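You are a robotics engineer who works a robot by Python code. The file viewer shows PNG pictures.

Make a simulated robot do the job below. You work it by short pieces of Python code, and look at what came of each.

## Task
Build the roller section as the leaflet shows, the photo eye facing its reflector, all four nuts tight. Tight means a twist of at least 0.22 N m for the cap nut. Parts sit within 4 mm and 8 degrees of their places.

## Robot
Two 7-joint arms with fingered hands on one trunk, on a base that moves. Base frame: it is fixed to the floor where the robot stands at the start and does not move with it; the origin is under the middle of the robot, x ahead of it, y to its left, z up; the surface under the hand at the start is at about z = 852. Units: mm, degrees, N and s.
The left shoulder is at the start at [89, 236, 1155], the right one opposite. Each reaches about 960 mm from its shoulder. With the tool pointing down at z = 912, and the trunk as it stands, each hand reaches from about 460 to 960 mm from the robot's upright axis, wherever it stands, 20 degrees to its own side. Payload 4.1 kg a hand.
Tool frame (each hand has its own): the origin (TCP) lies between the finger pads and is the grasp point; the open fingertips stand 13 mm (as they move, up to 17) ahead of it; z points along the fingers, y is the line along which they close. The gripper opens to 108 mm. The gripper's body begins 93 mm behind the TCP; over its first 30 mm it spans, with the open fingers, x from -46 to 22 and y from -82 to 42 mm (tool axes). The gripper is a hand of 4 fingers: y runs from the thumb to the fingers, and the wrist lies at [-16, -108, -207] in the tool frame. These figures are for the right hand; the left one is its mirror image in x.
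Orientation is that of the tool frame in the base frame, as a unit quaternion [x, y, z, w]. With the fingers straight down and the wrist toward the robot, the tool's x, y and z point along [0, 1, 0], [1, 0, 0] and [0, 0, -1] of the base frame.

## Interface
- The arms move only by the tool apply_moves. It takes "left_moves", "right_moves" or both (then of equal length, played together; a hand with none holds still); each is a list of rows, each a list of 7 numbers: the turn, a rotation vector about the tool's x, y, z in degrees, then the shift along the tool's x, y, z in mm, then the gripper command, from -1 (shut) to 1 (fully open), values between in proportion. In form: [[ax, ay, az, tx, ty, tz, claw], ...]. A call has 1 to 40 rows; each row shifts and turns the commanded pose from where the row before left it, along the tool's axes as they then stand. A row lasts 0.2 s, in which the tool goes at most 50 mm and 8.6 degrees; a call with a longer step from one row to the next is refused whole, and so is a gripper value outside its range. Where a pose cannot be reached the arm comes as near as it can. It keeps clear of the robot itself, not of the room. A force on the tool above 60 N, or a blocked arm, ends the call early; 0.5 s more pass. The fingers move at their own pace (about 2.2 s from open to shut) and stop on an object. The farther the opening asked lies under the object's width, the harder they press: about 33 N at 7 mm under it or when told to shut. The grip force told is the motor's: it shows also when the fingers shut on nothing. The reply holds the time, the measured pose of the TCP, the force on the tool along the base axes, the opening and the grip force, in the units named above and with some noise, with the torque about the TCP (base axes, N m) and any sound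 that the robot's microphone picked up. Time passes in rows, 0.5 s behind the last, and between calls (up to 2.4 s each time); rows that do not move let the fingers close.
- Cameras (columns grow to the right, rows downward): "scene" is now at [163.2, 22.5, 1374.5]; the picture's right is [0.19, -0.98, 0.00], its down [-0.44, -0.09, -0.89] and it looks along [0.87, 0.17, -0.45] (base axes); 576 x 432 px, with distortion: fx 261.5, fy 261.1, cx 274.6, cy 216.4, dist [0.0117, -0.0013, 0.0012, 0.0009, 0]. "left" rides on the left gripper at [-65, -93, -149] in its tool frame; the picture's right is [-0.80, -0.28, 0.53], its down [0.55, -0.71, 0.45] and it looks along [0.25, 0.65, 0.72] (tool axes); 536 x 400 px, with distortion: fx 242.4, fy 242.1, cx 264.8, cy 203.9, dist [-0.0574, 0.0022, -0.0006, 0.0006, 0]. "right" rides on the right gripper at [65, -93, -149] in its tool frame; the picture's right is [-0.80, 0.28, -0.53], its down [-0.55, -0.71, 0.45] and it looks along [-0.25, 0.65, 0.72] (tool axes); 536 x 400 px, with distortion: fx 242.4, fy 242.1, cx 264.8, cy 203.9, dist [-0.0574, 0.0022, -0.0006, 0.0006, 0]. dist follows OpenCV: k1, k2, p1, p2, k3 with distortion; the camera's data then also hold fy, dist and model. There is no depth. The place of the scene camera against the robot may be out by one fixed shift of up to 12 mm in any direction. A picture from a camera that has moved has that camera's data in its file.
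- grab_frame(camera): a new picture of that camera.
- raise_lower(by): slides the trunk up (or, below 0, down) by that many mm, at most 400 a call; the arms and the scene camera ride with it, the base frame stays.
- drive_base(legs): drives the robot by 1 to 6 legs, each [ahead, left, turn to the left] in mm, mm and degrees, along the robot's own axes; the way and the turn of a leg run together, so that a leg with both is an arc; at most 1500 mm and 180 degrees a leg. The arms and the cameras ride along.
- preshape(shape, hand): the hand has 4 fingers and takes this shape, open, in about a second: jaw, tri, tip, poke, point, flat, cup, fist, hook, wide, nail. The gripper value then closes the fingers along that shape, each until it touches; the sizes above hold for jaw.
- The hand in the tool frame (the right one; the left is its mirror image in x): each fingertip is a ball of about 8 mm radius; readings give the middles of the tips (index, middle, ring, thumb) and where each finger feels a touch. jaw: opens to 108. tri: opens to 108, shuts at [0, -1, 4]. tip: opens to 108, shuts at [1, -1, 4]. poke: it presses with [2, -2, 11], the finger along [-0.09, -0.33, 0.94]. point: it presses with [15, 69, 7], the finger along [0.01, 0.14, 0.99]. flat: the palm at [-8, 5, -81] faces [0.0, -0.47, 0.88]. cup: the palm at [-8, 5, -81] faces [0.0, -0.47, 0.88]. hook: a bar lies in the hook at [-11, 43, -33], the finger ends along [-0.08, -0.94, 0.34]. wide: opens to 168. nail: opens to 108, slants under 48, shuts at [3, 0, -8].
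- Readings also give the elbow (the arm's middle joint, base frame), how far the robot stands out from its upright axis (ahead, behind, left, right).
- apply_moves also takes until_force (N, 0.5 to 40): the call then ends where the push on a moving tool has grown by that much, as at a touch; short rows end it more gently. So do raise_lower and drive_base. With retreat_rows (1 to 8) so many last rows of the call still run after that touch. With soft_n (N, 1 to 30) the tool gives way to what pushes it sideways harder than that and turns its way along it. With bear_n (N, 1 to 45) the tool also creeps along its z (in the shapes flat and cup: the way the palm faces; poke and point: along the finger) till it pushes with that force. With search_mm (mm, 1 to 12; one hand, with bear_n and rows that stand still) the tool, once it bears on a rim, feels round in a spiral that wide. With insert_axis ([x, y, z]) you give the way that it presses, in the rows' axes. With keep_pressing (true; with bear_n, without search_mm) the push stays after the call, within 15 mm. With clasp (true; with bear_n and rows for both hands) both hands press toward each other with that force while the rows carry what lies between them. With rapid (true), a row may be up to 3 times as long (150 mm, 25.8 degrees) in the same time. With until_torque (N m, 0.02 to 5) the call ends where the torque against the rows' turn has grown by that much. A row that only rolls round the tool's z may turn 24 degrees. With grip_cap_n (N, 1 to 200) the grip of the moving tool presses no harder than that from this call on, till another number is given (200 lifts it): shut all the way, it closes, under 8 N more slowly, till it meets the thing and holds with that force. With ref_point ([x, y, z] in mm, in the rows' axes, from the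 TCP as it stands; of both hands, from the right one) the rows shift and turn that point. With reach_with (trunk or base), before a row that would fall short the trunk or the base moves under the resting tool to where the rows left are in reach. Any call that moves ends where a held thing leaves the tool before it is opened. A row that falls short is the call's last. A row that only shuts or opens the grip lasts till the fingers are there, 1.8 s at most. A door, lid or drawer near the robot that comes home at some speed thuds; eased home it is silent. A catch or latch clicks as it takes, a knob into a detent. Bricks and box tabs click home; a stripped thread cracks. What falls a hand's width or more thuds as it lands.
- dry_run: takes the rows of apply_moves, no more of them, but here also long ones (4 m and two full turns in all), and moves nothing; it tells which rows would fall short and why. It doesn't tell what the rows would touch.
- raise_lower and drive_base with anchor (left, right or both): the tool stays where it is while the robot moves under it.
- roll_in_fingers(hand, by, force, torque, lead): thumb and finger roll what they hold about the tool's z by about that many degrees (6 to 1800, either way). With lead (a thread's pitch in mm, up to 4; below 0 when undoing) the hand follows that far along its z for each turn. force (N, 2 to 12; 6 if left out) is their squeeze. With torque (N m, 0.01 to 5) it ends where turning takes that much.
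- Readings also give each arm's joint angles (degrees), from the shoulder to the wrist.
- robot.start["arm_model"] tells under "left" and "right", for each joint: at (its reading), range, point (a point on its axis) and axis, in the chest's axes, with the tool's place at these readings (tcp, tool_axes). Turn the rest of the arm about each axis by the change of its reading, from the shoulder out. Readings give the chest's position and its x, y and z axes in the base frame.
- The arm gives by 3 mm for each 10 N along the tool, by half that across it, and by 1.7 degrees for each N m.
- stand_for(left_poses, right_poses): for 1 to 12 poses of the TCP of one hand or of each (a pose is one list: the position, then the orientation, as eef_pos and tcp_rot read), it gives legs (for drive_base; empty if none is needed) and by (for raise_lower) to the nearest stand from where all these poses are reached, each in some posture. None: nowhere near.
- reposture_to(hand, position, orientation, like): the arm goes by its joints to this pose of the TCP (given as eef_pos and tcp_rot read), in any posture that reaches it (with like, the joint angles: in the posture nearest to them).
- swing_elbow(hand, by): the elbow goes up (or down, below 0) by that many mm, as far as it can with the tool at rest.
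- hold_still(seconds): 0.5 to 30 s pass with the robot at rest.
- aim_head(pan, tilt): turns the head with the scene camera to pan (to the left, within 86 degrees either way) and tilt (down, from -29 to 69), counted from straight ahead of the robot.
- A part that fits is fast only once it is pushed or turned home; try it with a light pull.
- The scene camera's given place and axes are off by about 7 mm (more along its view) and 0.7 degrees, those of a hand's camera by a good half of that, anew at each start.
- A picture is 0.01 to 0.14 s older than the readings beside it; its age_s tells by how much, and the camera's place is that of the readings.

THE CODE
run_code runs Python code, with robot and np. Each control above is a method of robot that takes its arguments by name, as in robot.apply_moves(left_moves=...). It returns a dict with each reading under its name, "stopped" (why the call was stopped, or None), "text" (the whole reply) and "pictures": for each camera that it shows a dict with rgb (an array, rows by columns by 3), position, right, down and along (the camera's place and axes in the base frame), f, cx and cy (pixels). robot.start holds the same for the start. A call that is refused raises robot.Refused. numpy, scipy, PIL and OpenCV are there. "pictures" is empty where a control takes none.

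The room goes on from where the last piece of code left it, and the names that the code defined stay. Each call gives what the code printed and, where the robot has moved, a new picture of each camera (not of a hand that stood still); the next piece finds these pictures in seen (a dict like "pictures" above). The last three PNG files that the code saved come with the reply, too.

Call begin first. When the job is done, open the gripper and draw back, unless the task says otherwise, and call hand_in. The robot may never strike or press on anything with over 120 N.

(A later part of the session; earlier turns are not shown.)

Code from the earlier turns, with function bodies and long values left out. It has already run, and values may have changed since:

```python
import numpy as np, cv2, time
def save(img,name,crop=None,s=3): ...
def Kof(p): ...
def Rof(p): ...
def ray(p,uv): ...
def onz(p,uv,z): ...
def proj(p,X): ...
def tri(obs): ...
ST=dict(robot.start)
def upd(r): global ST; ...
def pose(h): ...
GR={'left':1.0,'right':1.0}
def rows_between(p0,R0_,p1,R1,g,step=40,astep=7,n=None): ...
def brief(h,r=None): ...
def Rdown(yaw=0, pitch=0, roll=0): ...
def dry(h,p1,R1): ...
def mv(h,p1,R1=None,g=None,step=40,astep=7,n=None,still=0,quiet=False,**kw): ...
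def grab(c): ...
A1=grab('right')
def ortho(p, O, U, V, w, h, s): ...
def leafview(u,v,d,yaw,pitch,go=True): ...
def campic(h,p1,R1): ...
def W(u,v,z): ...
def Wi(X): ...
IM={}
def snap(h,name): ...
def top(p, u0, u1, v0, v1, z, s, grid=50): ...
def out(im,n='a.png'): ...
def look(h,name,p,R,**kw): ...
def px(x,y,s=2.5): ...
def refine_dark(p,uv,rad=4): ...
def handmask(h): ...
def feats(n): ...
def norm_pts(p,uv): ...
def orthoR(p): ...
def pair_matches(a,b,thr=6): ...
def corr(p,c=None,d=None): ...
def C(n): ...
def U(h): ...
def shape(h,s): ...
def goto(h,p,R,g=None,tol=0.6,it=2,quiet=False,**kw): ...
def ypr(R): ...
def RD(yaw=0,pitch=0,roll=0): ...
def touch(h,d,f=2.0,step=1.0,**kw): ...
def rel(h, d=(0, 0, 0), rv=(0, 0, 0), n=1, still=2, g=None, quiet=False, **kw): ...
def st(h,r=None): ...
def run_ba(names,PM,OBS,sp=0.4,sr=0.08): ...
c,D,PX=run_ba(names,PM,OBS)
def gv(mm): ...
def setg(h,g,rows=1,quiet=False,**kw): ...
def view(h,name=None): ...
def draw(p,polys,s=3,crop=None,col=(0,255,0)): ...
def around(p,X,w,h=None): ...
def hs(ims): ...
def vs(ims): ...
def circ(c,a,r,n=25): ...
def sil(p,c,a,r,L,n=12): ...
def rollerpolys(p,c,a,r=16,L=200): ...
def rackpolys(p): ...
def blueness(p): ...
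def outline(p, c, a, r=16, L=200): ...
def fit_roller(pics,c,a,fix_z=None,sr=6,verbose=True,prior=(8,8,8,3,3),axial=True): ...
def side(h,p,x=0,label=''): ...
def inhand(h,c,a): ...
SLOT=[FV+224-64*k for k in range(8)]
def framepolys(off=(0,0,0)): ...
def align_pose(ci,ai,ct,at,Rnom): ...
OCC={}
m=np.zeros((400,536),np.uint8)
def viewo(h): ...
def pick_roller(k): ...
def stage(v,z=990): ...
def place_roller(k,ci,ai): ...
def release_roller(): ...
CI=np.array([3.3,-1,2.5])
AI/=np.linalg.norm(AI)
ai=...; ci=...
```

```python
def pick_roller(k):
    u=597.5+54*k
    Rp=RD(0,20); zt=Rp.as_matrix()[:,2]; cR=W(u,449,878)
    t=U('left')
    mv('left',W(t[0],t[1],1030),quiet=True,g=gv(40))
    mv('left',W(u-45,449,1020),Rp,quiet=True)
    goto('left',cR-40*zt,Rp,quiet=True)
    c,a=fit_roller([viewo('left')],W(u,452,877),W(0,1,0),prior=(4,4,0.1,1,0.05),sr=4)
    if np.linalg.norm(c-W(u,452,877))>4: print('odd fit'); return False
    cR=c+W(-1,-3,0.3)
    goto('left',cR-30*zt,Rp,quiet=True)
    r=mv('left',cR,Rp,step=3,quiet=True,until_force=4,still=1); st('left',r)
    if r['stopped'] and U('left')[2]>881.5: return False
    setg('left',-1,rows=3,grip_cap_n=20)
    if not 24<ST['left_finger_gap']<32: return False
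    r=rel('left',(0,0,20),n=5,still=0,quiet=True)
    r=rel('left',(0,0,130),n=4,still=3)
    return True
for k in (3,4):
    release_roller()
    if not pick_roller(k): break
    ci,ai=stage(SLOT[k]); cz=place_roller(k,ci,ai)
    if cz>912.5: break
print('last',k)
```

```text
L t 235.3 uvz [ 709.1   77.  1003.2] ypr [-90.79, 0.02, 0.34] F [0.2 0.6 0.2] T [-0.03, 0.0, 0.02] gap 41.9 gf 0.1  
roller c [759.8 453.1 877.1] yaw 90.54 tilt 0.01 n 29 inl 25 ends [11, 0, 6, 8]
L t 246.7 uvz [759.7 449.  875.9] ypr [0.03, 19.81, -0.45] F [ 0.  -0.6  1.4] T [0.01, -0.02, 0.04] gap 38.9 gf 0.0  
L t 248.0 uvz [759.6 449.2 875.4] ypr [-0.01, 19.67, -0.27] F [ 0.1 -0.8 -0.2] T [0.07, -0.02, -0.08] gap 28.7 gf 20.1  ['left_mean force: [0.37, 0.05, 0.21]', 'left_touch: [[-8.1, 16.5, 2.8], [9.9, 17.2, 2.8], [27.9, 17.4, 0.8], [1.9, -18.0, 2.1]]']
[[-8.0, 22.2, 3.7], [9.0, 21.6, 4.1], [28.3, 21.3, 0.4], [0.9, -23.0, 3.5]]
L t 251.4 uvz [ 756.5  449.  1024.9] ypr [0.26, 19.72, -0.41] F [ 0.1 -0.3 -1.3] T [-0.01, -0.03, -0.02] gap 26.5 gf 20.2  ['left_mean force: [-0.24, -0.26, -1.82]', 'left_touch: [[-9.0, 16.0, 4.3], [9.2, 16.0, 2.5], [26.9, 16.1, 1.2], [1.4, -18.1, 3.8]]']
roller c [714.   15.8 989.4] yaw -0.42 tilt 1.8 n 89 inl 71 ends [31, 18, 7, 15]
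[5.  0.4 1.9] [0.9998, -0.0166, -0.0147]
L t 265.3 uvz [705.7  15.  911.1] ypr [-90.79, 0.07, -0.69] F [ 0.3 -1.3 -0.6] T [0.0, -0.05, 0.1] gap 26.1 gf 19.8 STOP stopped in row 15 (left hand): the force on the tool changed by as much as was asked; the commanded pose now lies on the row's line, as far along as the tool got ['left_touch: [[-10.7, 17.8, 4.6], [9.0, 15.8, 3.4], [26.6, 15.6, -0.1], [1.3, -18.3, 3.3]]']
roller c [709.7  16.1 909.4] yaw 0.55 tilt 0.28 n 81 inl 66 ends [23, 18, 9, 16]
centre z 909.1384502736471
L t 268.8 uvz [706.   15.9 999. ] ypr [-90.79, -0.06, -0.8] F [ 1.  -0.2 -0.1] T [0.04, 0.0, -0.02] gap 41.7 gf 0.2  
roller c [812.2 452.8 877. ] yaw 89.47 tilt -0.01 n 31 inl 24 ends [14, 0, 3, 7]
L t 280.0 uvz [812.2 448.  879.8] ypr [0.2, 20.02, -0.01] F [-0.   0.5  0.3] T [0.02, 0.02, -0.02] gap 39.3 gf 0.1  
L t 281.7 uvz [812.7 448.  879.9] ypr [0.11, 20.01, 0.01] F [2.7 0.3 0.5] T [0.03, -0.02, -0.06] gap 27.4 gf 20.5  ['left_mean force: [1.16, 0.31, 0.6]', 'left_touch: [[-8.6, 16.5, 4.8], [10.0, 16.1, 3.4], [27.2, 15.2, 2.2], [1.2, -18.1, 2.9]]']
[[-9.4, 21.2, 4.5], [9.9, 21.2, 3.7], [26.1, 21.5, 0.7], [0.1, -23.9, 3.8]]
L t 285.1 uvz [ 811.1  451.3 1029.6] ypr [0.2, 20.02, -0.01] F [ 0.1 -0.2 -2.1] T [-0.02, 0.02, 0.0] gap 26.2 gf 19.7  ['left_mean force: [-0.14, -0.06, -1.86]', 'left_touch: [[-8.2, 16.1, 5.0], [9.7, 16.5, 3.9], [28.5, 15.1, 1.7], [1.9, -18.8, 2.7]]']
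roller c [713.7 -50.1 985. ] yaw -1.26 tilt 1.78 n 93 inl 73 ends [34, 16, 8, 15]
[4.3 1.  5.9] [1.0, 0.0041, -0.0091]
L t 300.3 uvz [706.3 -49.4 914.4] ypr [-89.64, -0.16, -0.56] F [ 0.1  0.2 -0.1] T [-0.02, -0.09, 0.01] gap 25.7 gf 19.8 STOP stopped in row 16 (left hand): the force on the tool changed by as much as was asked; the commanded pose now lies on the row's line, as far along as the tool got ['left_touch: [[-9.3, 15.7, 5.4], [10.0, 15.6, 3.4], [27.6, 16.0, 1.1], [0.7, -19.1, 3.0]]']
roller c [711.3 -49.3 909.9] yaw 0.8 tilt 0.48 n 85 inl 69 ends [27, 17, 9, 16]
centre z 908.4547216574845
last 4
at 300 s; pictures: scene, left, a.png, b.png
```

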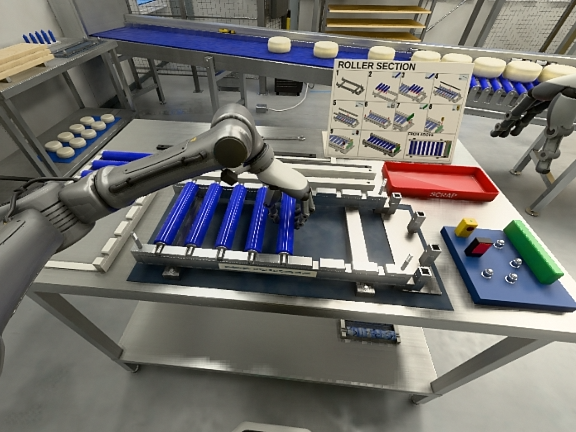

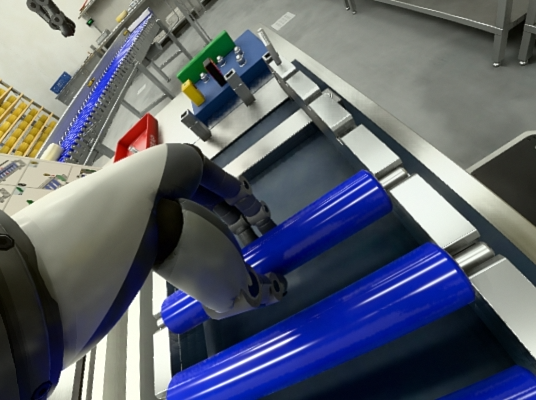

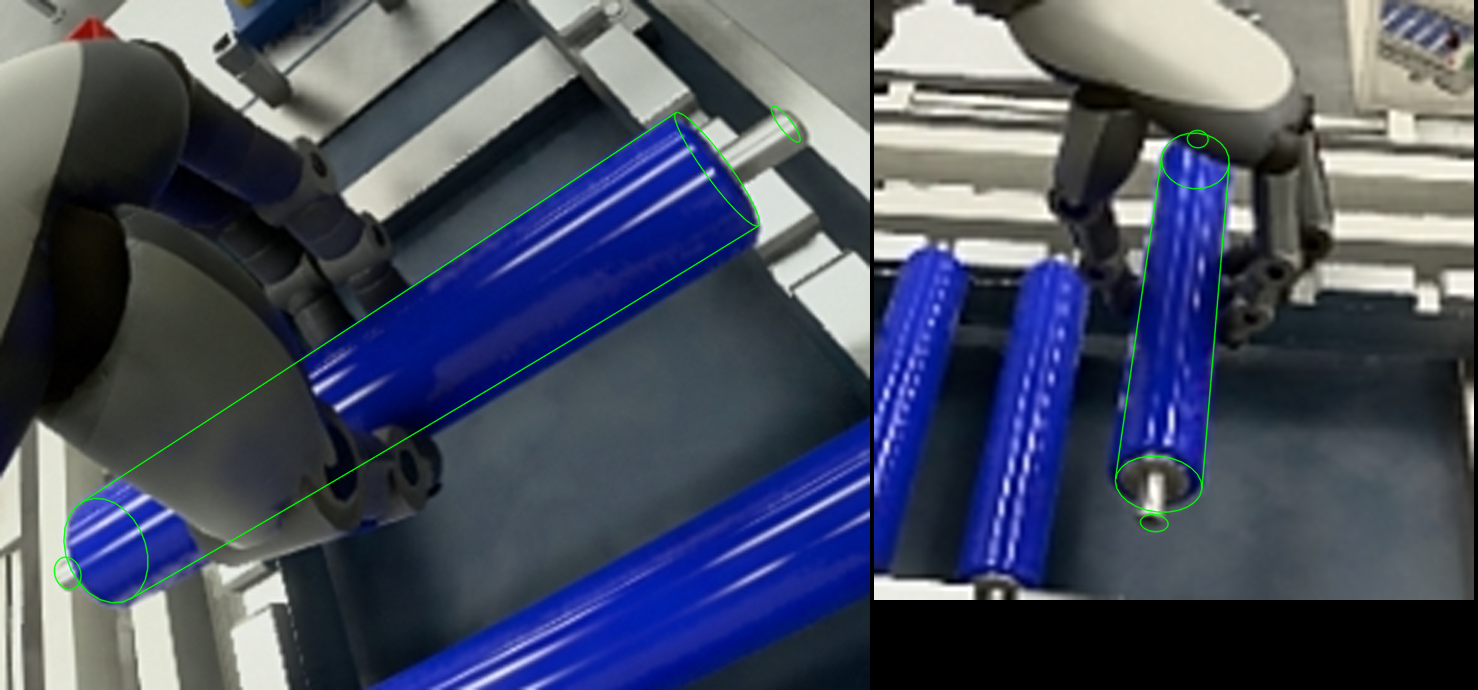

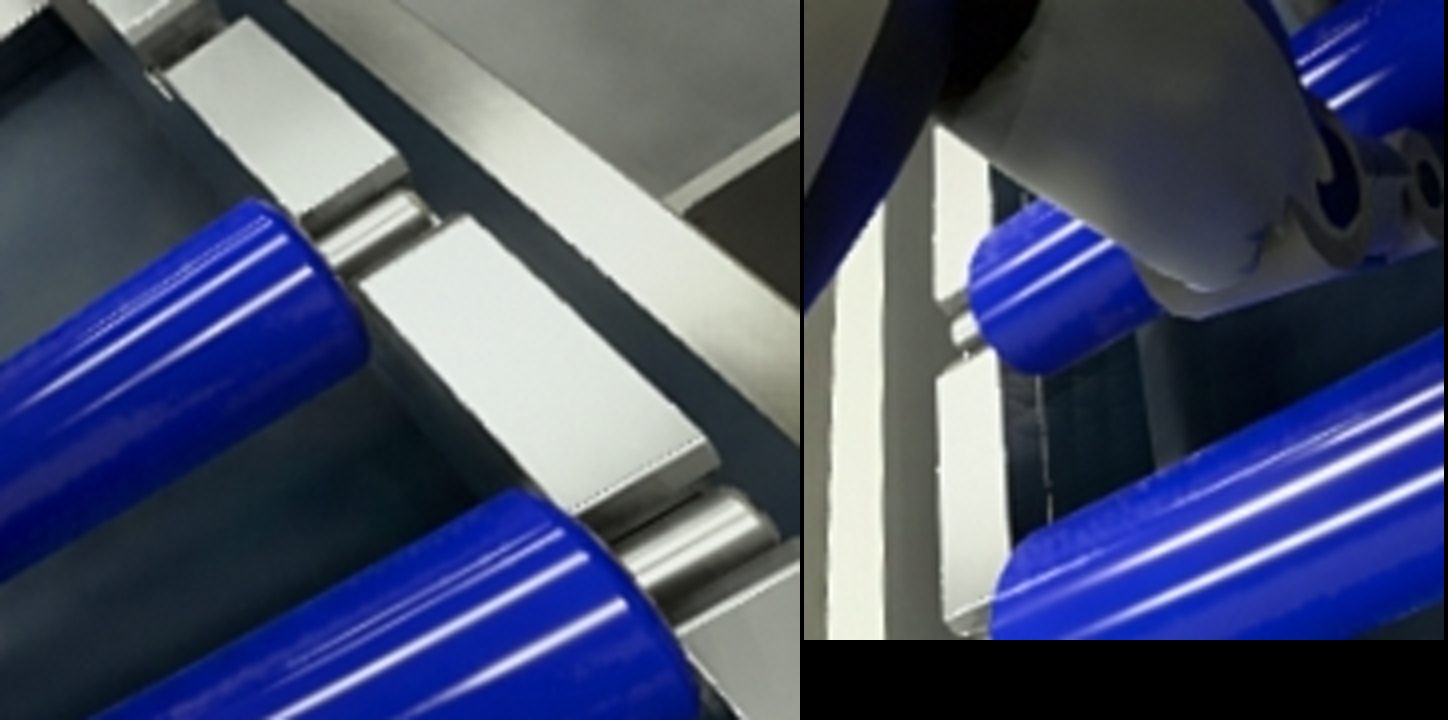

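```python
mv('right',W(760,-540,1120),RD(0),quiet=True)
CI=np.array([3.8,-0.5,3.5]);AI=np.array([1,-0.015,-0.005]);AI/=np.linalg.norm(AI)
for k in (5,6):
    release_roller()
    if not pick_roller(k): break
    ci,ai=stage(SLOT[k]+20); cz=place_roller(k,ci,ai)
    if cz>912.5: break
print('last',k)
```

```text
L t 305.9 uvz [ 706.9  -48.7 1002.7] ypr [-89.64, -0.17, -0.68] F [-1.3 -0.4 -0.1] T [0.04, 0.01, -0.03] gap 44.5 gf 0.0  
roller c [869.2 450.9 877. ] yaw 89.82 tilt -0.0 n 32 inl 25 ends [14, 0, 3, 8]
L t 317.3 uvz [867.6 447.6 875.7] ypr [-0.43, 19.87, 0.28] F [0.6 0.6 0.4] T [-0.02, 0.03, -0.02] gap 39.4 gf 0.1  
L t 319.0 uvz [867.7 447.5 875.6] ypr [-0.54, 19.78, 0.39] F [ 0.1 -1.2 -0.6] T [0.08, -0.0, -0.08] gap 26.8 gf 19.7  ['left_mean force: [0.42, -0.04, 0.15]', 'left_touch: [[-8.2, 15.4, 2.1], [10.0, 15.7, 2.4], [26.1, 16.4, 0.6], [2.1, -18.8, 2.7]]']
[[-7.5, 20.9, 3.8], [9.9, 21.1, 3.6], [27.5, 21.4, 0.4], [1.5, -24.2, 2.6]]
L t 322.4 uvz [ 868.1  447.5 1025.7] ypr [-0.49, 20.0, 0.12] F [-0.5 -0.3 -2.2] T [-0.01, 0.0, -0.01] gap 26.9 gf 20.2  ['left_mean force: [-0.39, 0.02, -2.03]', 'left_touch: [[-7.7, 16.0, 3.0], [9.6, 16.2, 3.5], [27.3, 15.5, 1.3], [1.7, -17.3, 2.8]]']
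roller c [715.8 -92.9 988.6] yaw -0.72 tilt 0.68 n 102 inl 62 ends [14, 26, 7, 15]
[ 5.6 -0.2  1.3] [0.9999, -0.0092, 0.0098]
L t 337.2 uvz [ 704.5 -113.2  909.8] ypr [-90.55, 0.26, 0.44] F [-0.5 -0.2  0.5] T [0.0, 0.0, -0.07] gap 27.2 gf 20.3 STOP stopped in row 17 (left hand): the force on the tool changed by as much as was asked; the commanded pose now lies on the row's line, as far along as the tool got ['left_touch: [[-7.7, 15.8, 3.2], [10.1, 15.6, 2.2], [27.0, 15.7, 0.2], [1.7, -18.4, 1.4]]']
roller c [ 710.2 -112.   910.6] yaw 0.52 tilt 0.11 n 80 inl 62 ends [20, 18, 7, 17]
centre z 908.5269589655807
L t 340.7 uvz [ 706.5 -111.2  999. ] ypr [-90.21, 0.36, 0.2] F [0.  0.2 0.1] T [-0.0, -0.02, 0.02] gap 42.1 gf 0.1  
roller c [920.  453.1 877. ] yaw 89.85 tilt -0.0 n 33 inl 26 ends [14, 1, 3, 8]
L t 352.2 uvz [921.7 449.  876.7] ypr [-0.22, 19.93, -0.01] F [ 0.  -0.6  0.4] T [0.0, 0.01, 0.0] gap 40.7 gf 0.0  
L t 353.9 uvz [921.7 449.1 876.3] ypr [-0.25, 19.94, 0.16] F [0.5 1.1 0.4] T [0.02, -0.02, -0.03] gap 29.0 gf 19.9  ['left_mean force: [0.13, 0.1, 0.12]', 'left_touch: [[-9.2, 16.7, 3.1], [9.8, 17.0, 3.6], [26.4, 16.2, 0.6], [1.1, -18.0, 2.5]]']
[[-9.4, 21.8, 3.2], [10.0, 22.1, 4.1], [26.8, 22.0, -0.1], [1.5, -23.8, 2.4]]
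L t 357.3 uvz [ 919.9  450.  1027.2] ypr [-0.22, 19.93, -0.01] F [-0.1 -0.6 -2.1] T [-0.01, 0.03, -0.01] gap 28.2 gf 19.9  ['left_mean force: [-0.07, -0.05, -1.94]', 'left_touch: [[-9.6, 16.9, 2.9], [10.3, 15.5, 3.2], [26.4, 16.2, -0.2], [1.3, -18.2, 3.0]]']
roller c [ 712.9 -155.5  988.2] yaw -0.05 tilt 1.46 n 90 inl 56 ends [11, 24, 7, 14]
[4.9 0.3 2.1] [0.9999, -0.0168, -0.0035]
L t 372.5 uvz [ 707.7 -177.4  911.2] ypr [-91.02, -0.34, 0.02] F [-0.8  1.4 -2.2] T [-0.02, -0.04, 0.06] gap 28.2 gf 19.9 STOP stopped in row 17 (left hand): the force on the tool changed by as much as was asked; the commanded pose now lies on the row's line, as far along as the tool got ['left_touch: [[-7.9, 15.7, 3.2], [8.8, 15.8, 2.4], [26.3, 15.8, 0.0], [2.6, -17.9, 2.4]]']
roller c [ 710.9 -177.2  910.4] yaw 0.0 tilt 0.04 n 78 inl 67 ends [28, 17, 6, 16]
centre z 909.0922349442179
last 6
at 372 s; pictures: scene, right, left, a.png, b.png
```

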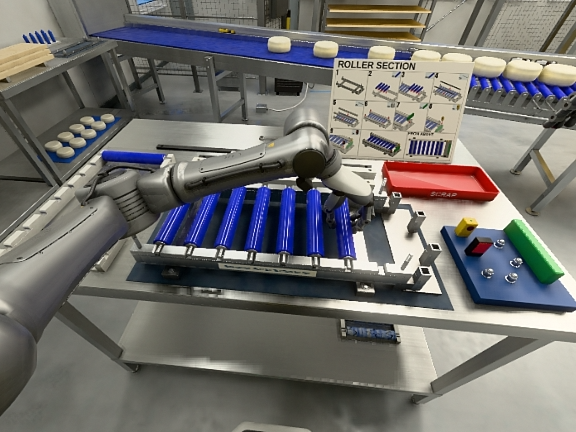

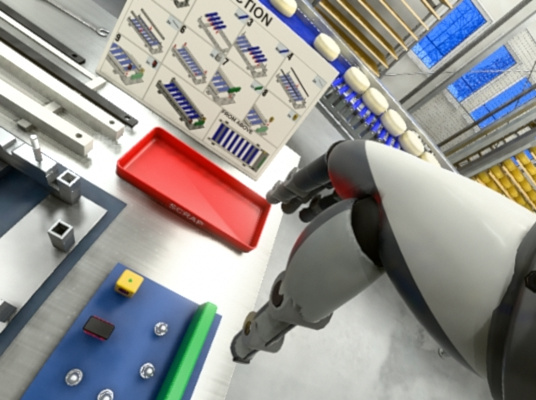

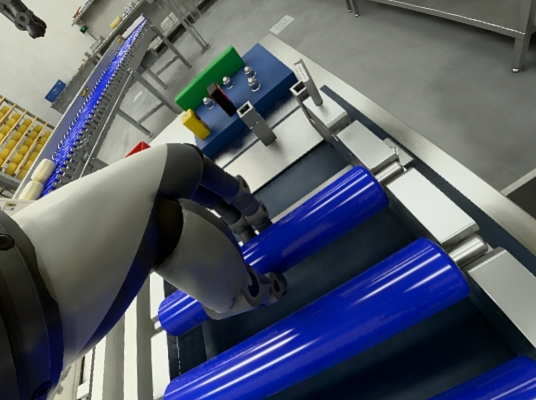

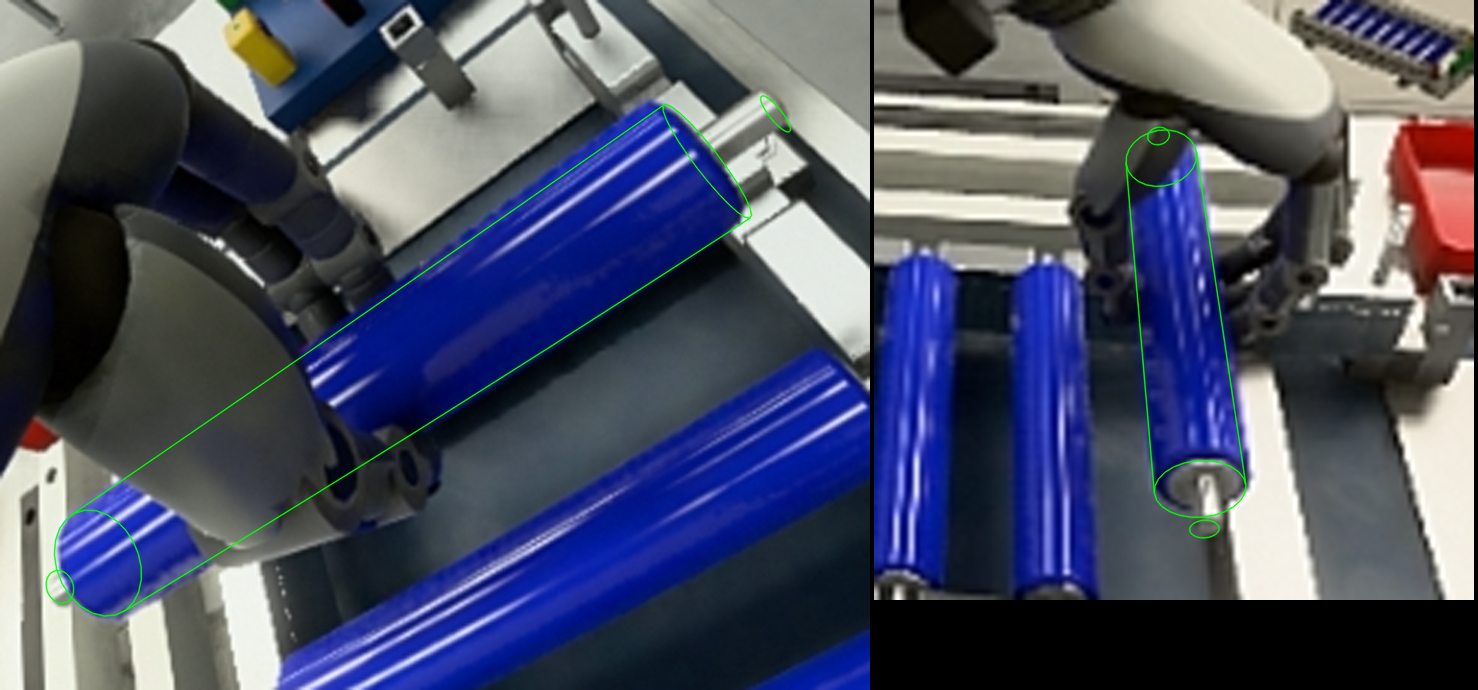

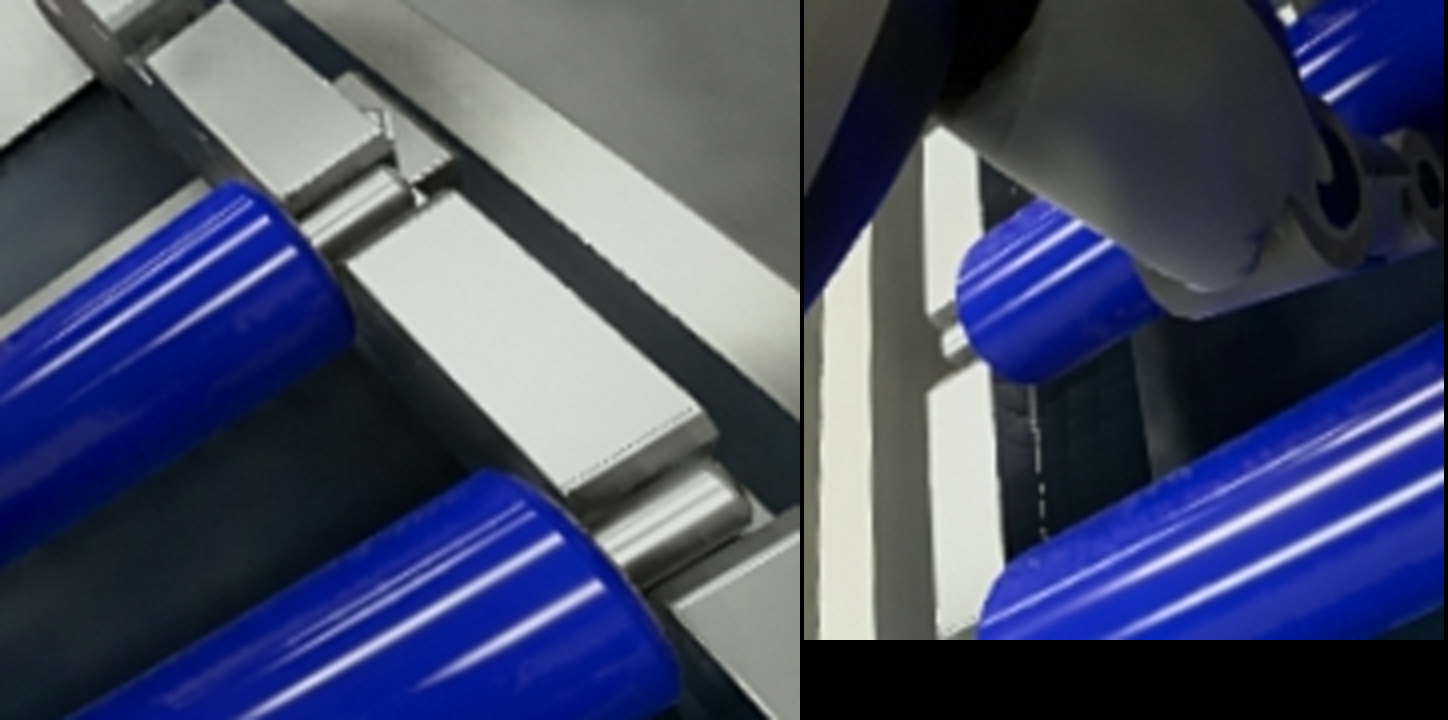

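```python
release_roller()
if pick_roller(7):
    ci,ai=stage(SLOT[7]+20,1000); cz=place_roller(7,ci,ai)
```

```text
L t 375.9 uvz [ 708.3 -178.4 1002. ] ypr [-91.02, -0.02, -0.23] F [0.2 0.1 0.3] T [0.01, -0.0, -0.03] gap 43.2 gf 0.1  
roller c [975.2 453.3 877. ] yaw 89.85 tilt -0.01 n 34 inl 25 ends [14, 0, 3, 8]
L t 388.7 uvz [976.8 449.8 877.4] ypr [-0.29, 20.1, -0.01] F [-1.4 -0.4  0.7] T [-0.02, -0.03, 0.01] gap 40.6 gf 0.1  
L t 390.2 uvz [975.6 450.1 877.6] ypr [-0.31, 20.19, 0.07] F [1.7 0.7 1.5] T [0.04, -0.03, -0.04] gap 28.8 gf 19.8  ['left_mean force: [0.32, -0.07, 0.11]', 'left_touch: [[-7.6, 15.8, 5.2], [9.3, 14.9, 4.2], [27.1, 15.5, 0.2], [2.2, -18.5, 3.1]]']
[[-6.8, 20.5, 4.0], [8.8, 21.2, 3.7], [26.9, 19.7, 0.2], [1.9, -25.4, 3.0]]
L t 393.6 uvz [ 973.8  449.  1024.7] ypr [-0.29, 20.1, -0.01] F [-0.8 -0.8 -2.1] T [-0.01, -0.01, 0.0] gap 27.6 gf 20.0  ['left_mean force: [0.12, -0.16, -1.85]', 'left_touch: [[-7.2, 16.3, 4.2], [8.9, 14.3, 3.4], [27.9, 15.0, 0.7], [2.0, -19.3, 2.8]]']
roller c [ 714.9 -220.   998.4] yaw 0.12 tilt 1.93 n 78 inl 50 ends [29, 1, 7, 13]
[ 4.2 -2.   2.3] [0.9993, -0.0339, -0.0176]
L t 409.0 uvz [ 706.9 -241.2  913. ] ypr [-92.05, -0.04, -0.69] F [-0.4  0.2 -1.6] T [-0.02, -0.05, 0.12] gap 26.9 gf 19.9 STOP stopped in row 16 (left hand): the force on the tool changed by as much as was asked; the commanded pose now lies on the row's line, as far along as the tool got ['left_touch: [[-8.9, 16.3, 3.5], [9.1, 14.9, 3.3], [26.8, 14.7, -0.3], [2.1, -19.3, 3.4]]']
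roller c [ 710.3 -240.   910.3] yaw 0.13 tilt 0.35 n 83 inl 50 ends [17, 10, 9, 14]
centre z 910.6518667470019
at 409 s; pictures: scene, left, a.png, b.png
```

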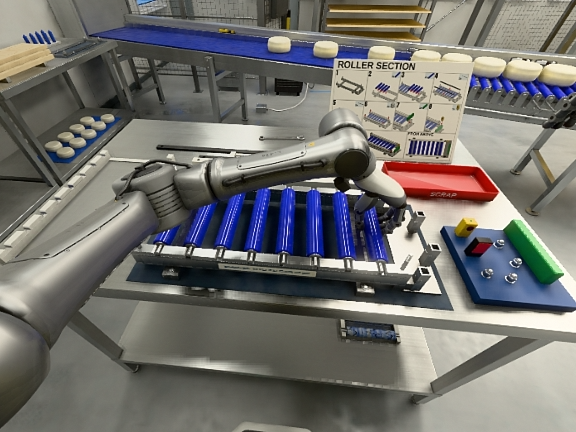

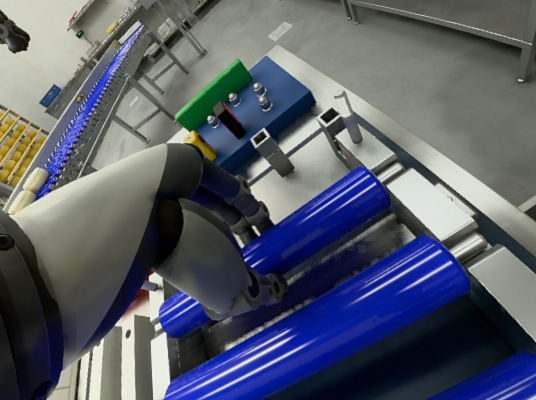

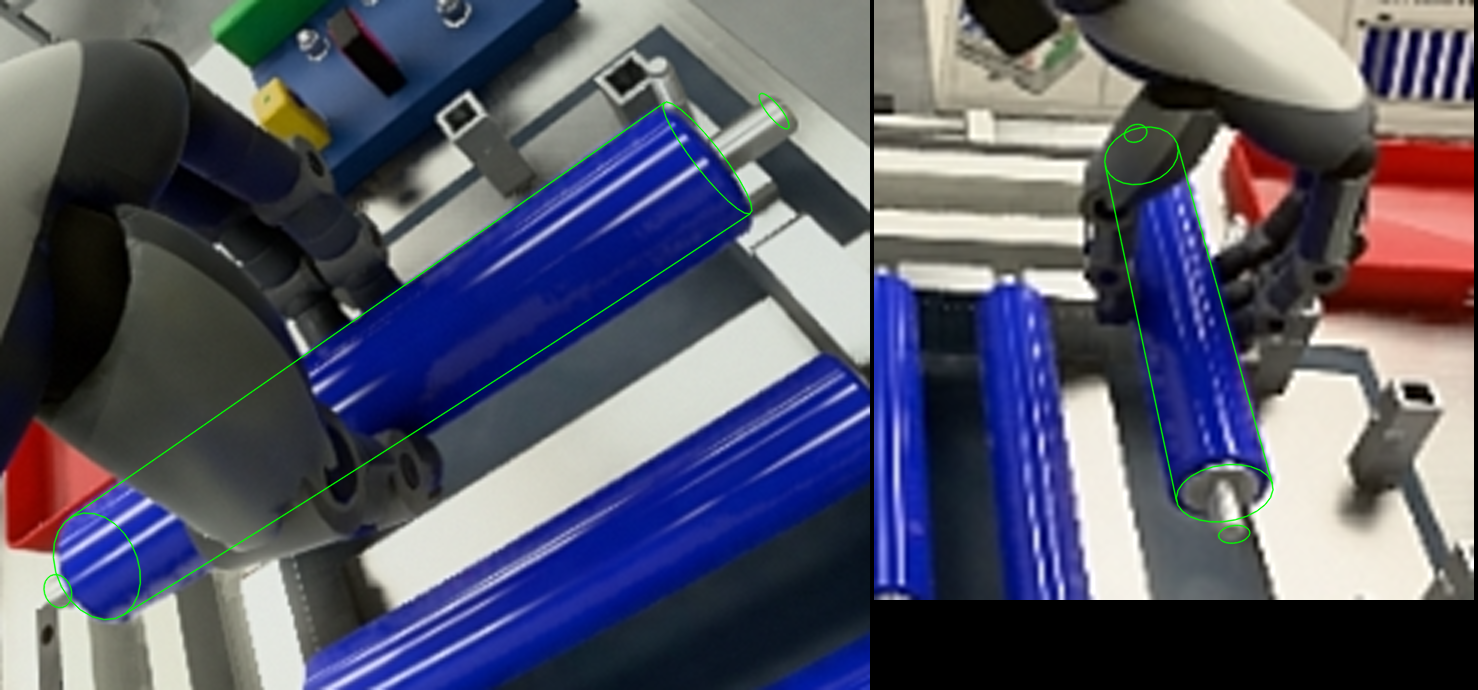

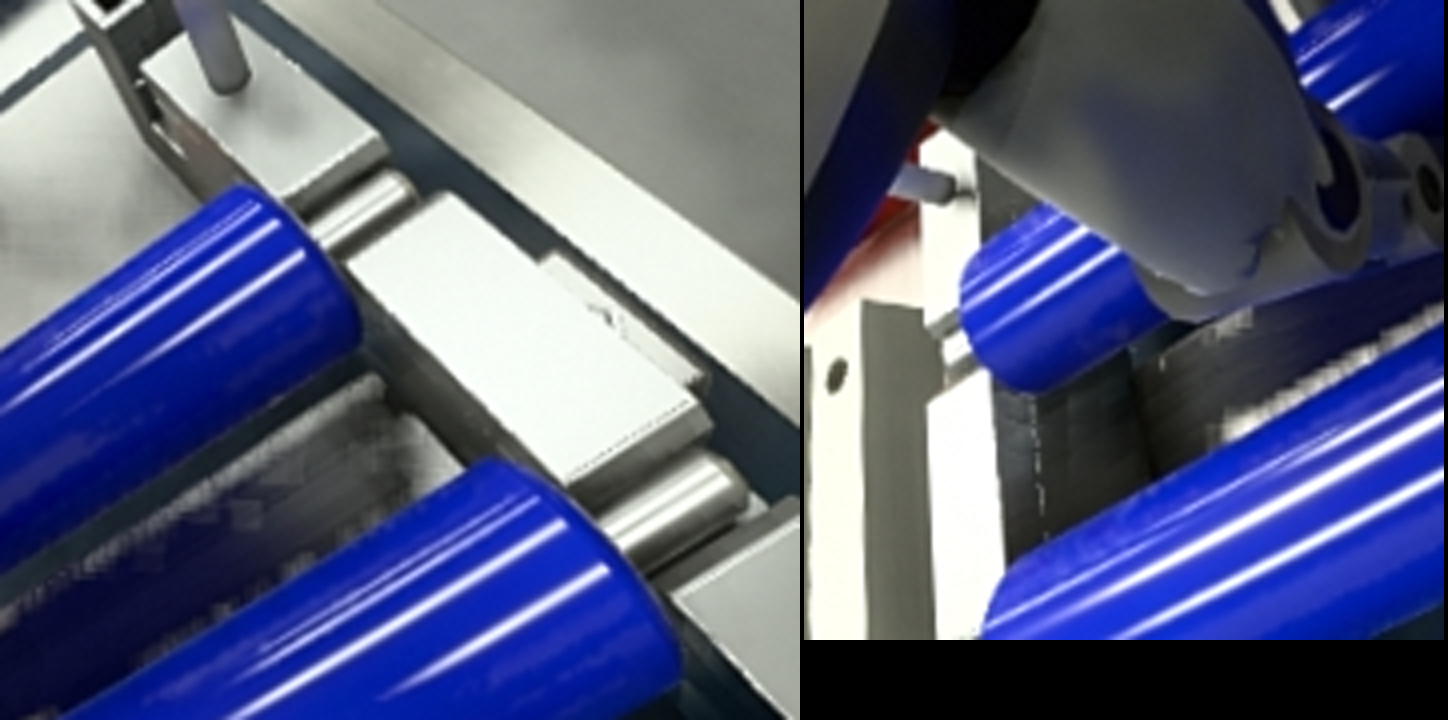

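```python
release_roller()
mv('left',W(730,-100,1050),RD(-70,0),g=1,quiet=True)
goto('left',W(900,200,1040),RD(-45,0),quiet=True); snap('left','l8')
goto('left',W(1040,330,1010),RD(-25,10),quiet=True); snap('left','l9')
goto('left',W(1060,130,1010),RD(-25,10)); snap('left','l10')
ps=view('scene')
save(IM['l9'],'a.png',(200,0,536,400),3.3);save(IM['l10'],'b.png',(200,0,536,400),3.3)
out(vs([top(C(n),870,1130,-330,450,z,1.9) for n,z in(('l9',858),('l10',858),('l10',870))]),'c.png')
```

```text
L t 412.6 uvz [ 706.  -243.1 1001.6] ypr [-92.28, -0.04, -0.69] F [ 0.2 -0.3 -0.6] T [0.01, -0.02, -0.01] gap 43.4 gf 0.0  
L t 424.3 uvz [1059.6  128.6 1009.9] ypr [-24.79, 10.05, 0.19] F [-1.1  0.1 -0.4] T [0.01, 0.03, -0.02] gap 107.9 gf 0.1
at 424 s; pictures: scene, left, a.png, b.png, c.png
```

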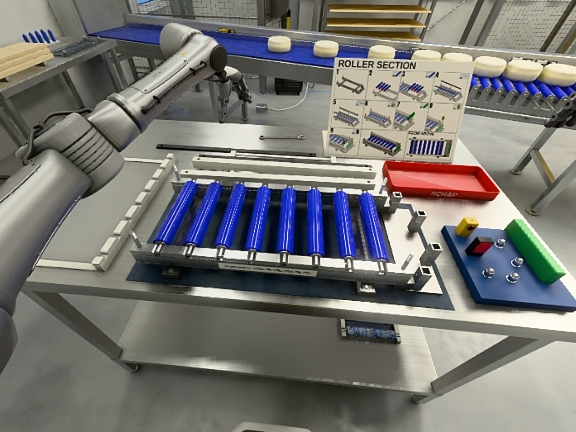

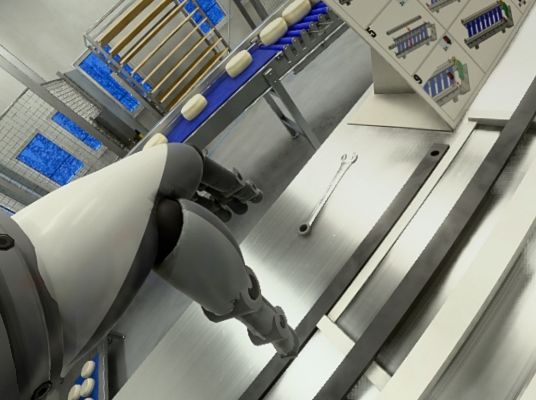

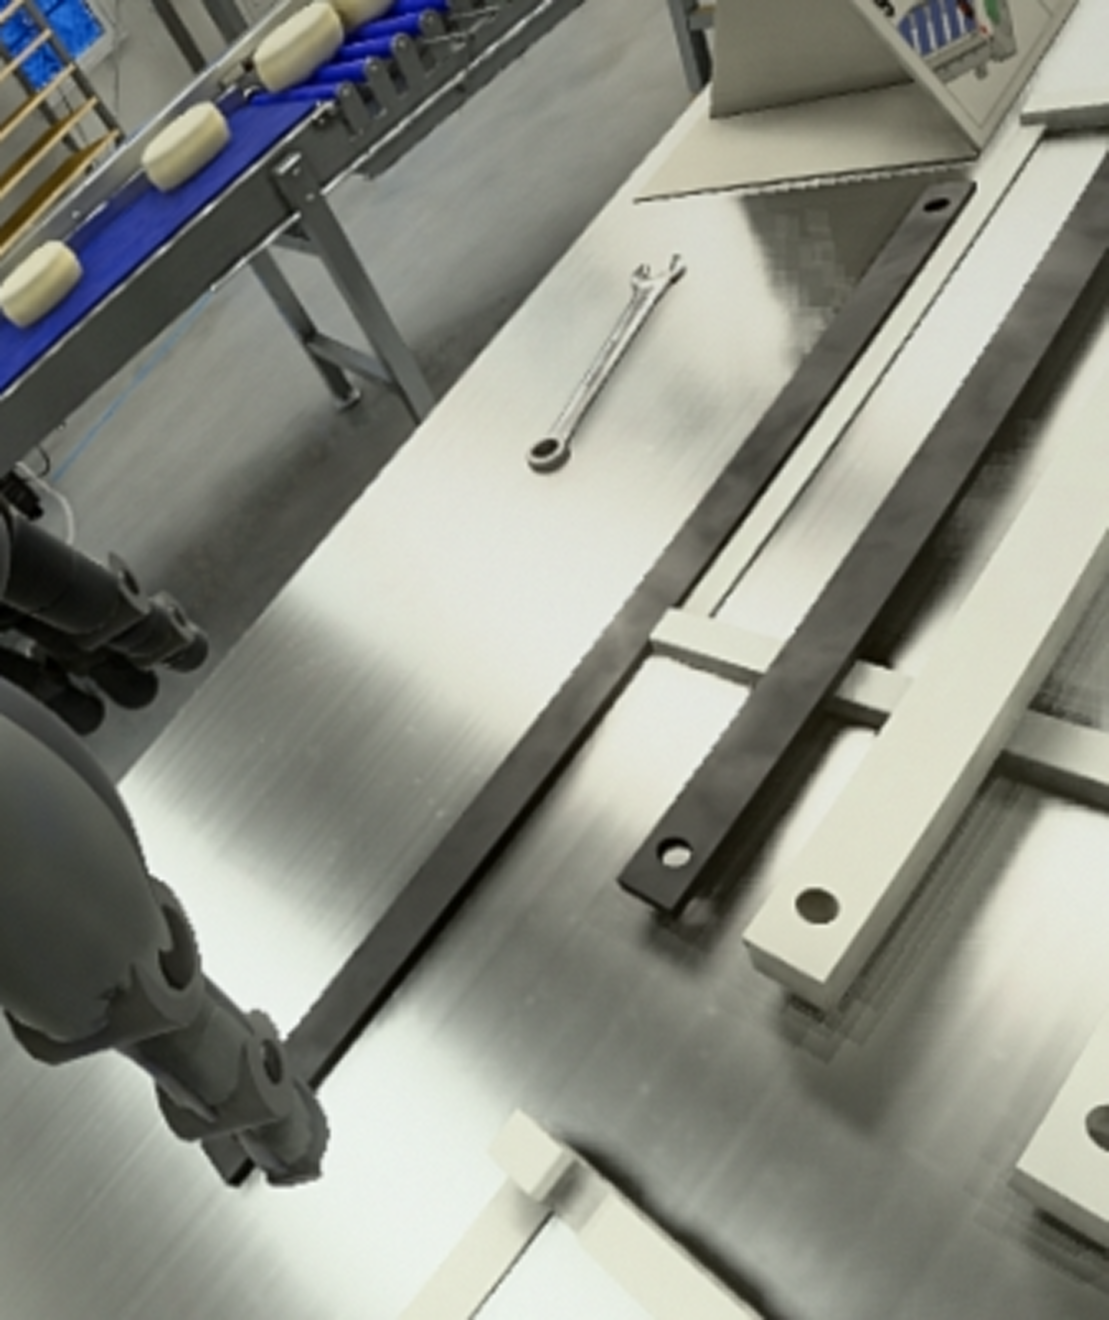

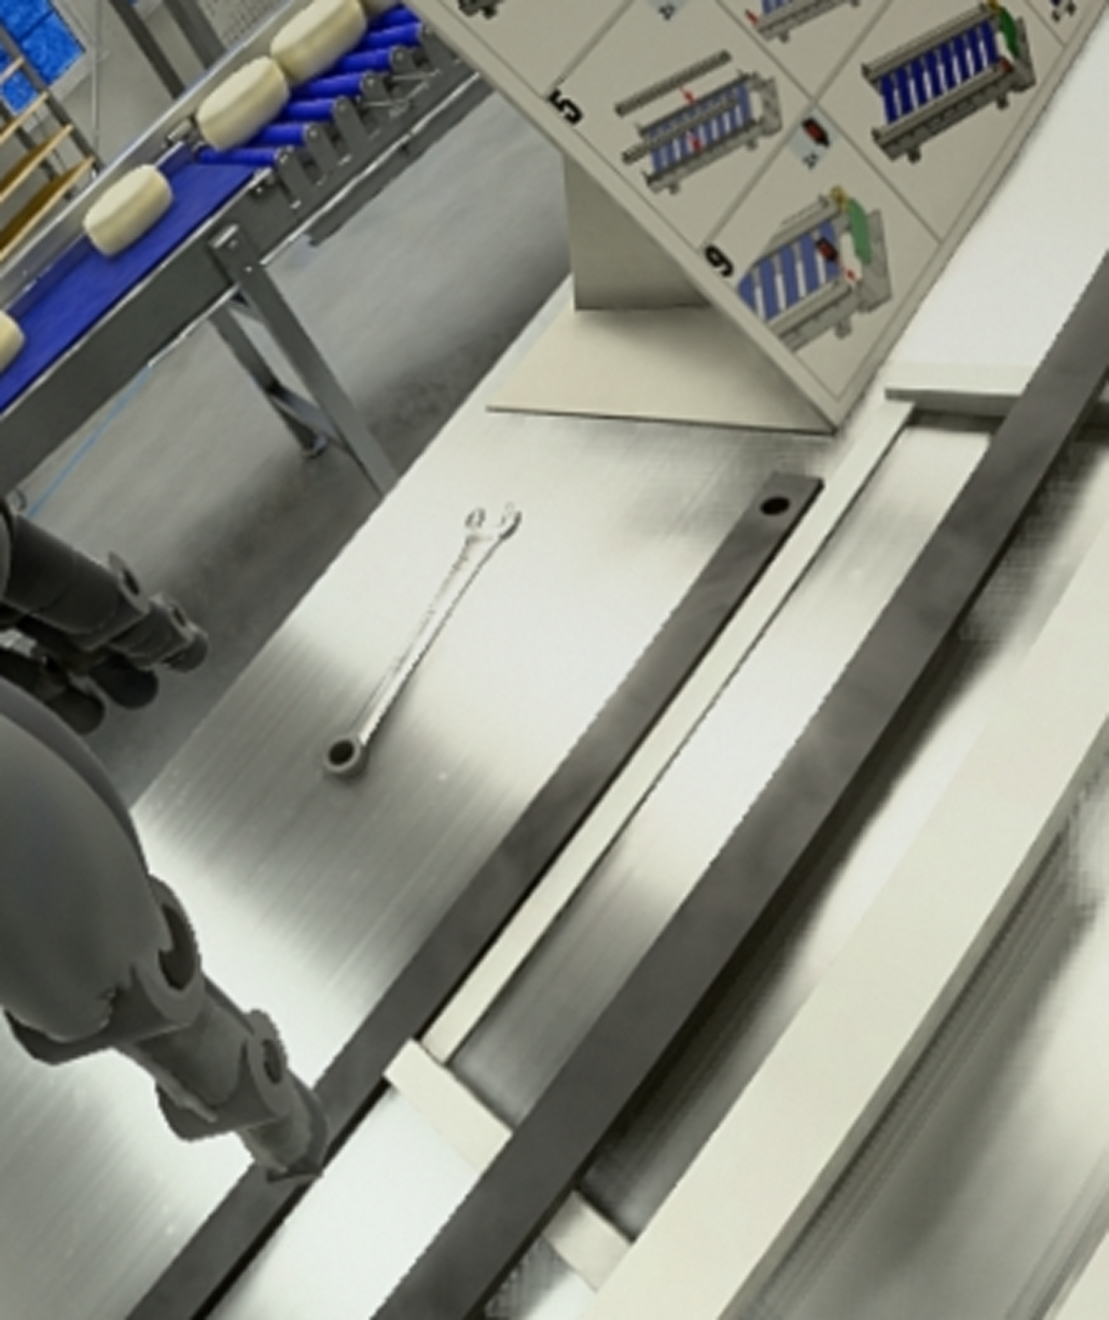

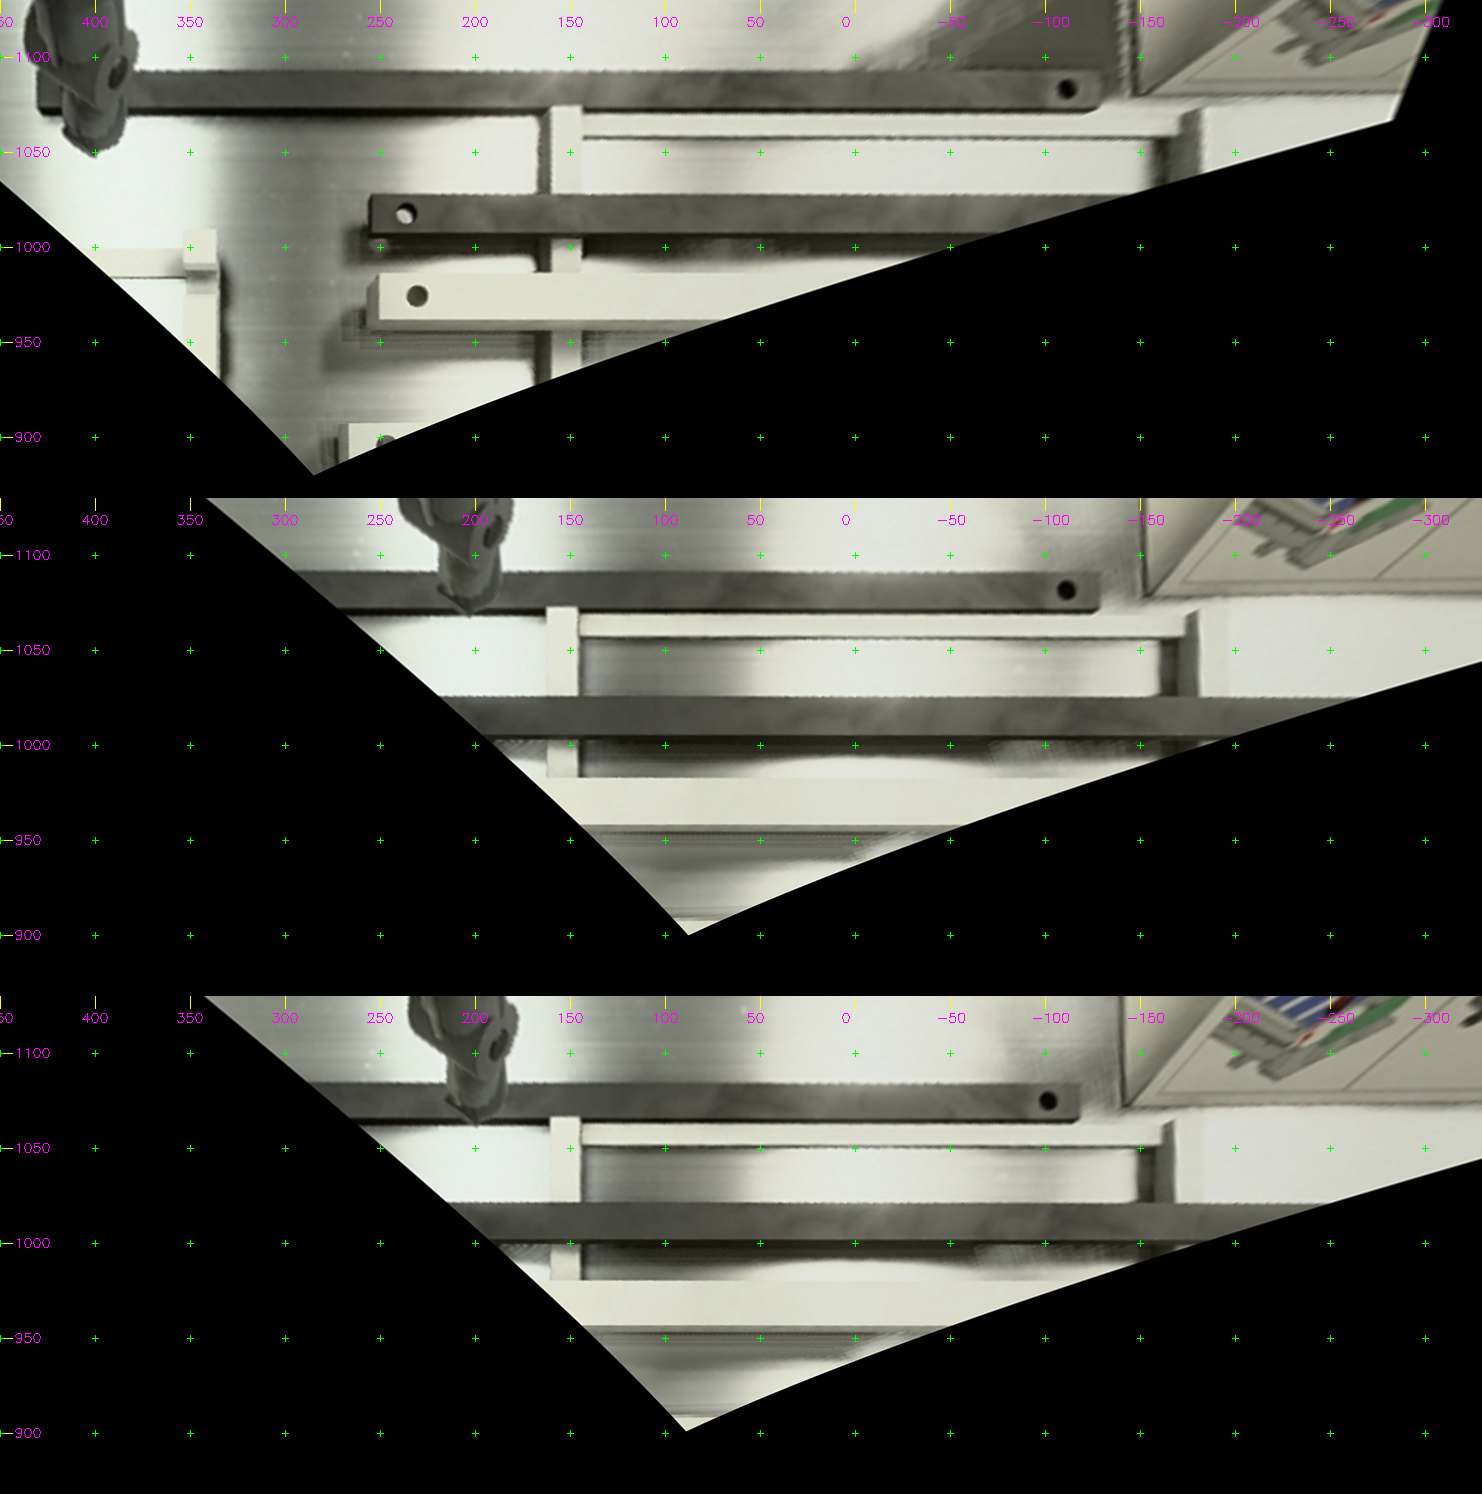

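```python
def dr(h,p1,R1,via=None):
    p0,R0_=pose(h); rows=[]
    if via is not None:
        rows=rows_between(p0,R0_,via,R1,GR[h],50,8); p0,R0_=via,R1
    rows+=rows_between(p0,R0_,p1,R1,GR[h],50,8)
    r=robot.dry_run(**{h+'_moves':rows}); print(h,Wi(p1),r['text'].split('\n')[0][:330])
for q in[(1011,-25,872),(1035,-25,872),(1081,150,864),(1081,210,864),(600,-19,930),(600,-19,980),(824,-19,930)]:
    dr('left',W(*q),RD(0,0),via=W(q[0]-20,q[1],1000))
for q in[(1011,-19,872),(1035,-19,872),(600,-13,930)]:
    dr('right',W(*q),RD(0,0),via=W(q[0]-20,q[1],1000))
print(ST['stands out'],ST['chest position'])
```

```text
left [1011.  -25.  872.] every row is in reach
left [1035.  -25.  872.] every row is in reach
left [1081.  150.  864.] left hand would fall short: row 7 (row 7: the arm is stretched; short by 22.0 mm and 0.0 degrees; the last pose is in reach with the trunk moved by -100.0 mm; with reach_with the robot looks for a place from which the rows are in reach)
left [1081.  210.  864.] left hand would fall short: row 7 (row 7: the arm is stretched; short by 34.0 mm and 0.0 degrees; no clear posture reaches the last pose from here; it does with the base 100.0 mm ahead and 0.0 to the left; it does with the tool turned by [4.0, -30.0, 0.0] degrees about the base axes; with reach_with the robot looks for a place f
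left [600. -19. 930.] left hand would fall short: row 10, 11 (row 10: joint 4, 6 at its end (1 is at the shoulder); short by 32.0 mm and 2.0 degrees; another posture of the arm reaches the last pose; with reach_with the robot looks for a place from which the rows are in reach)
left [600. -19. 980.] left hand would fall short: row 10, 11 (row 10: joint 4, 6 at its end (1 is at the shoulder); short by 32.0 mm and 2.0 degrees; another posture of the arm reaches the last pose; with reach_with the robot looks for a place from which the rows are in reach)
left [824. -19. 930.] every row is in reach
right [1011.  -19.  872.] every row is in reach
right [1035.  -19.  872.] right hand would fall short: row 15 (row 15: the arm is stretched; short by 19.0 mm and 0.0 degrees; no clear posture reaches the last pose from here; it does with the base 100.0 mm ahead and 0.0 to the left; it does with the tool turned by [24.0, -18.0, 0.0] degrees about the base axes; with reach_with the robot looks for a pla
right [600. -13. 930.] right hand would fall short: row 6, 7, 8, 9, 10, 11, 12 (row 6: joint 4, 6 at its end (1 is at the shoulder); short by 6.0 mm and 0.0 degrees; another posture of the arm reaches the last pose; with reach_with the robot looks for a place from which the rows are in reach)
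[989.0, 289.0, 425.0, 678.0] [163.9, -38.5, 1144.6]
at 424 s; pictures: scene
```

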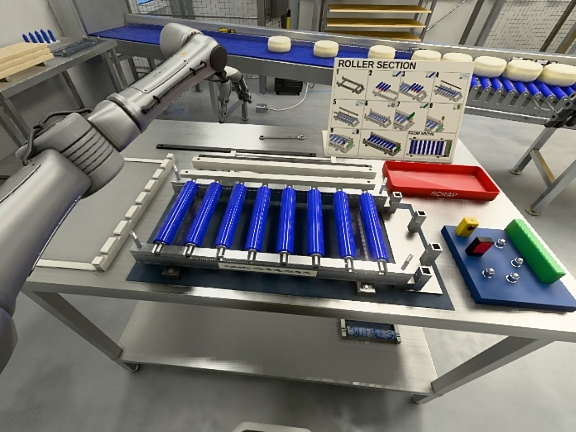

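```python
def PQ(q,R): return [*map(float,W(*q)),*map(float,R.as_quat())]
for poses in ([(600,-19,930),(600,-19,990)],[(1081,150,864),(1081,210,864)],[(600,-19,930),(600,-19,990),(1035,-25,872)]):
    r=robot.stand_for(left_poses=[PQ(q,RD(0)) for q in poses]); print(r['text'])
a1=dict(A1);a1['cam']='right';a1=corr(a1)
for k,xy in dict(b1R=(365,828),b2R=(448,733),d1R=(464,688),d2R=(265,483),ring=(131,286)).items():
    print(k,Wi(onz(a1,px(*xy),PX[k][2])-PX[k]))
```

```text
legs: []
by: 0.0
legs: [[75.0, 0.0, 0.0], [0.0, 0.0, -30.0]]
by: 0.0
legs: [[75.0, 0.0, 0.0], [0.0, 0.0, -15.0]]
by: -200.0
b1R [1.4 1.4 0. ]
b2R [1.7 1.3 0. ]
d1R [1.8 1.3 0. ]
d2R [3.1 1.3 0. ]
ring [0.2 3.5 0. ]
at 424 s; pictures: scene
```

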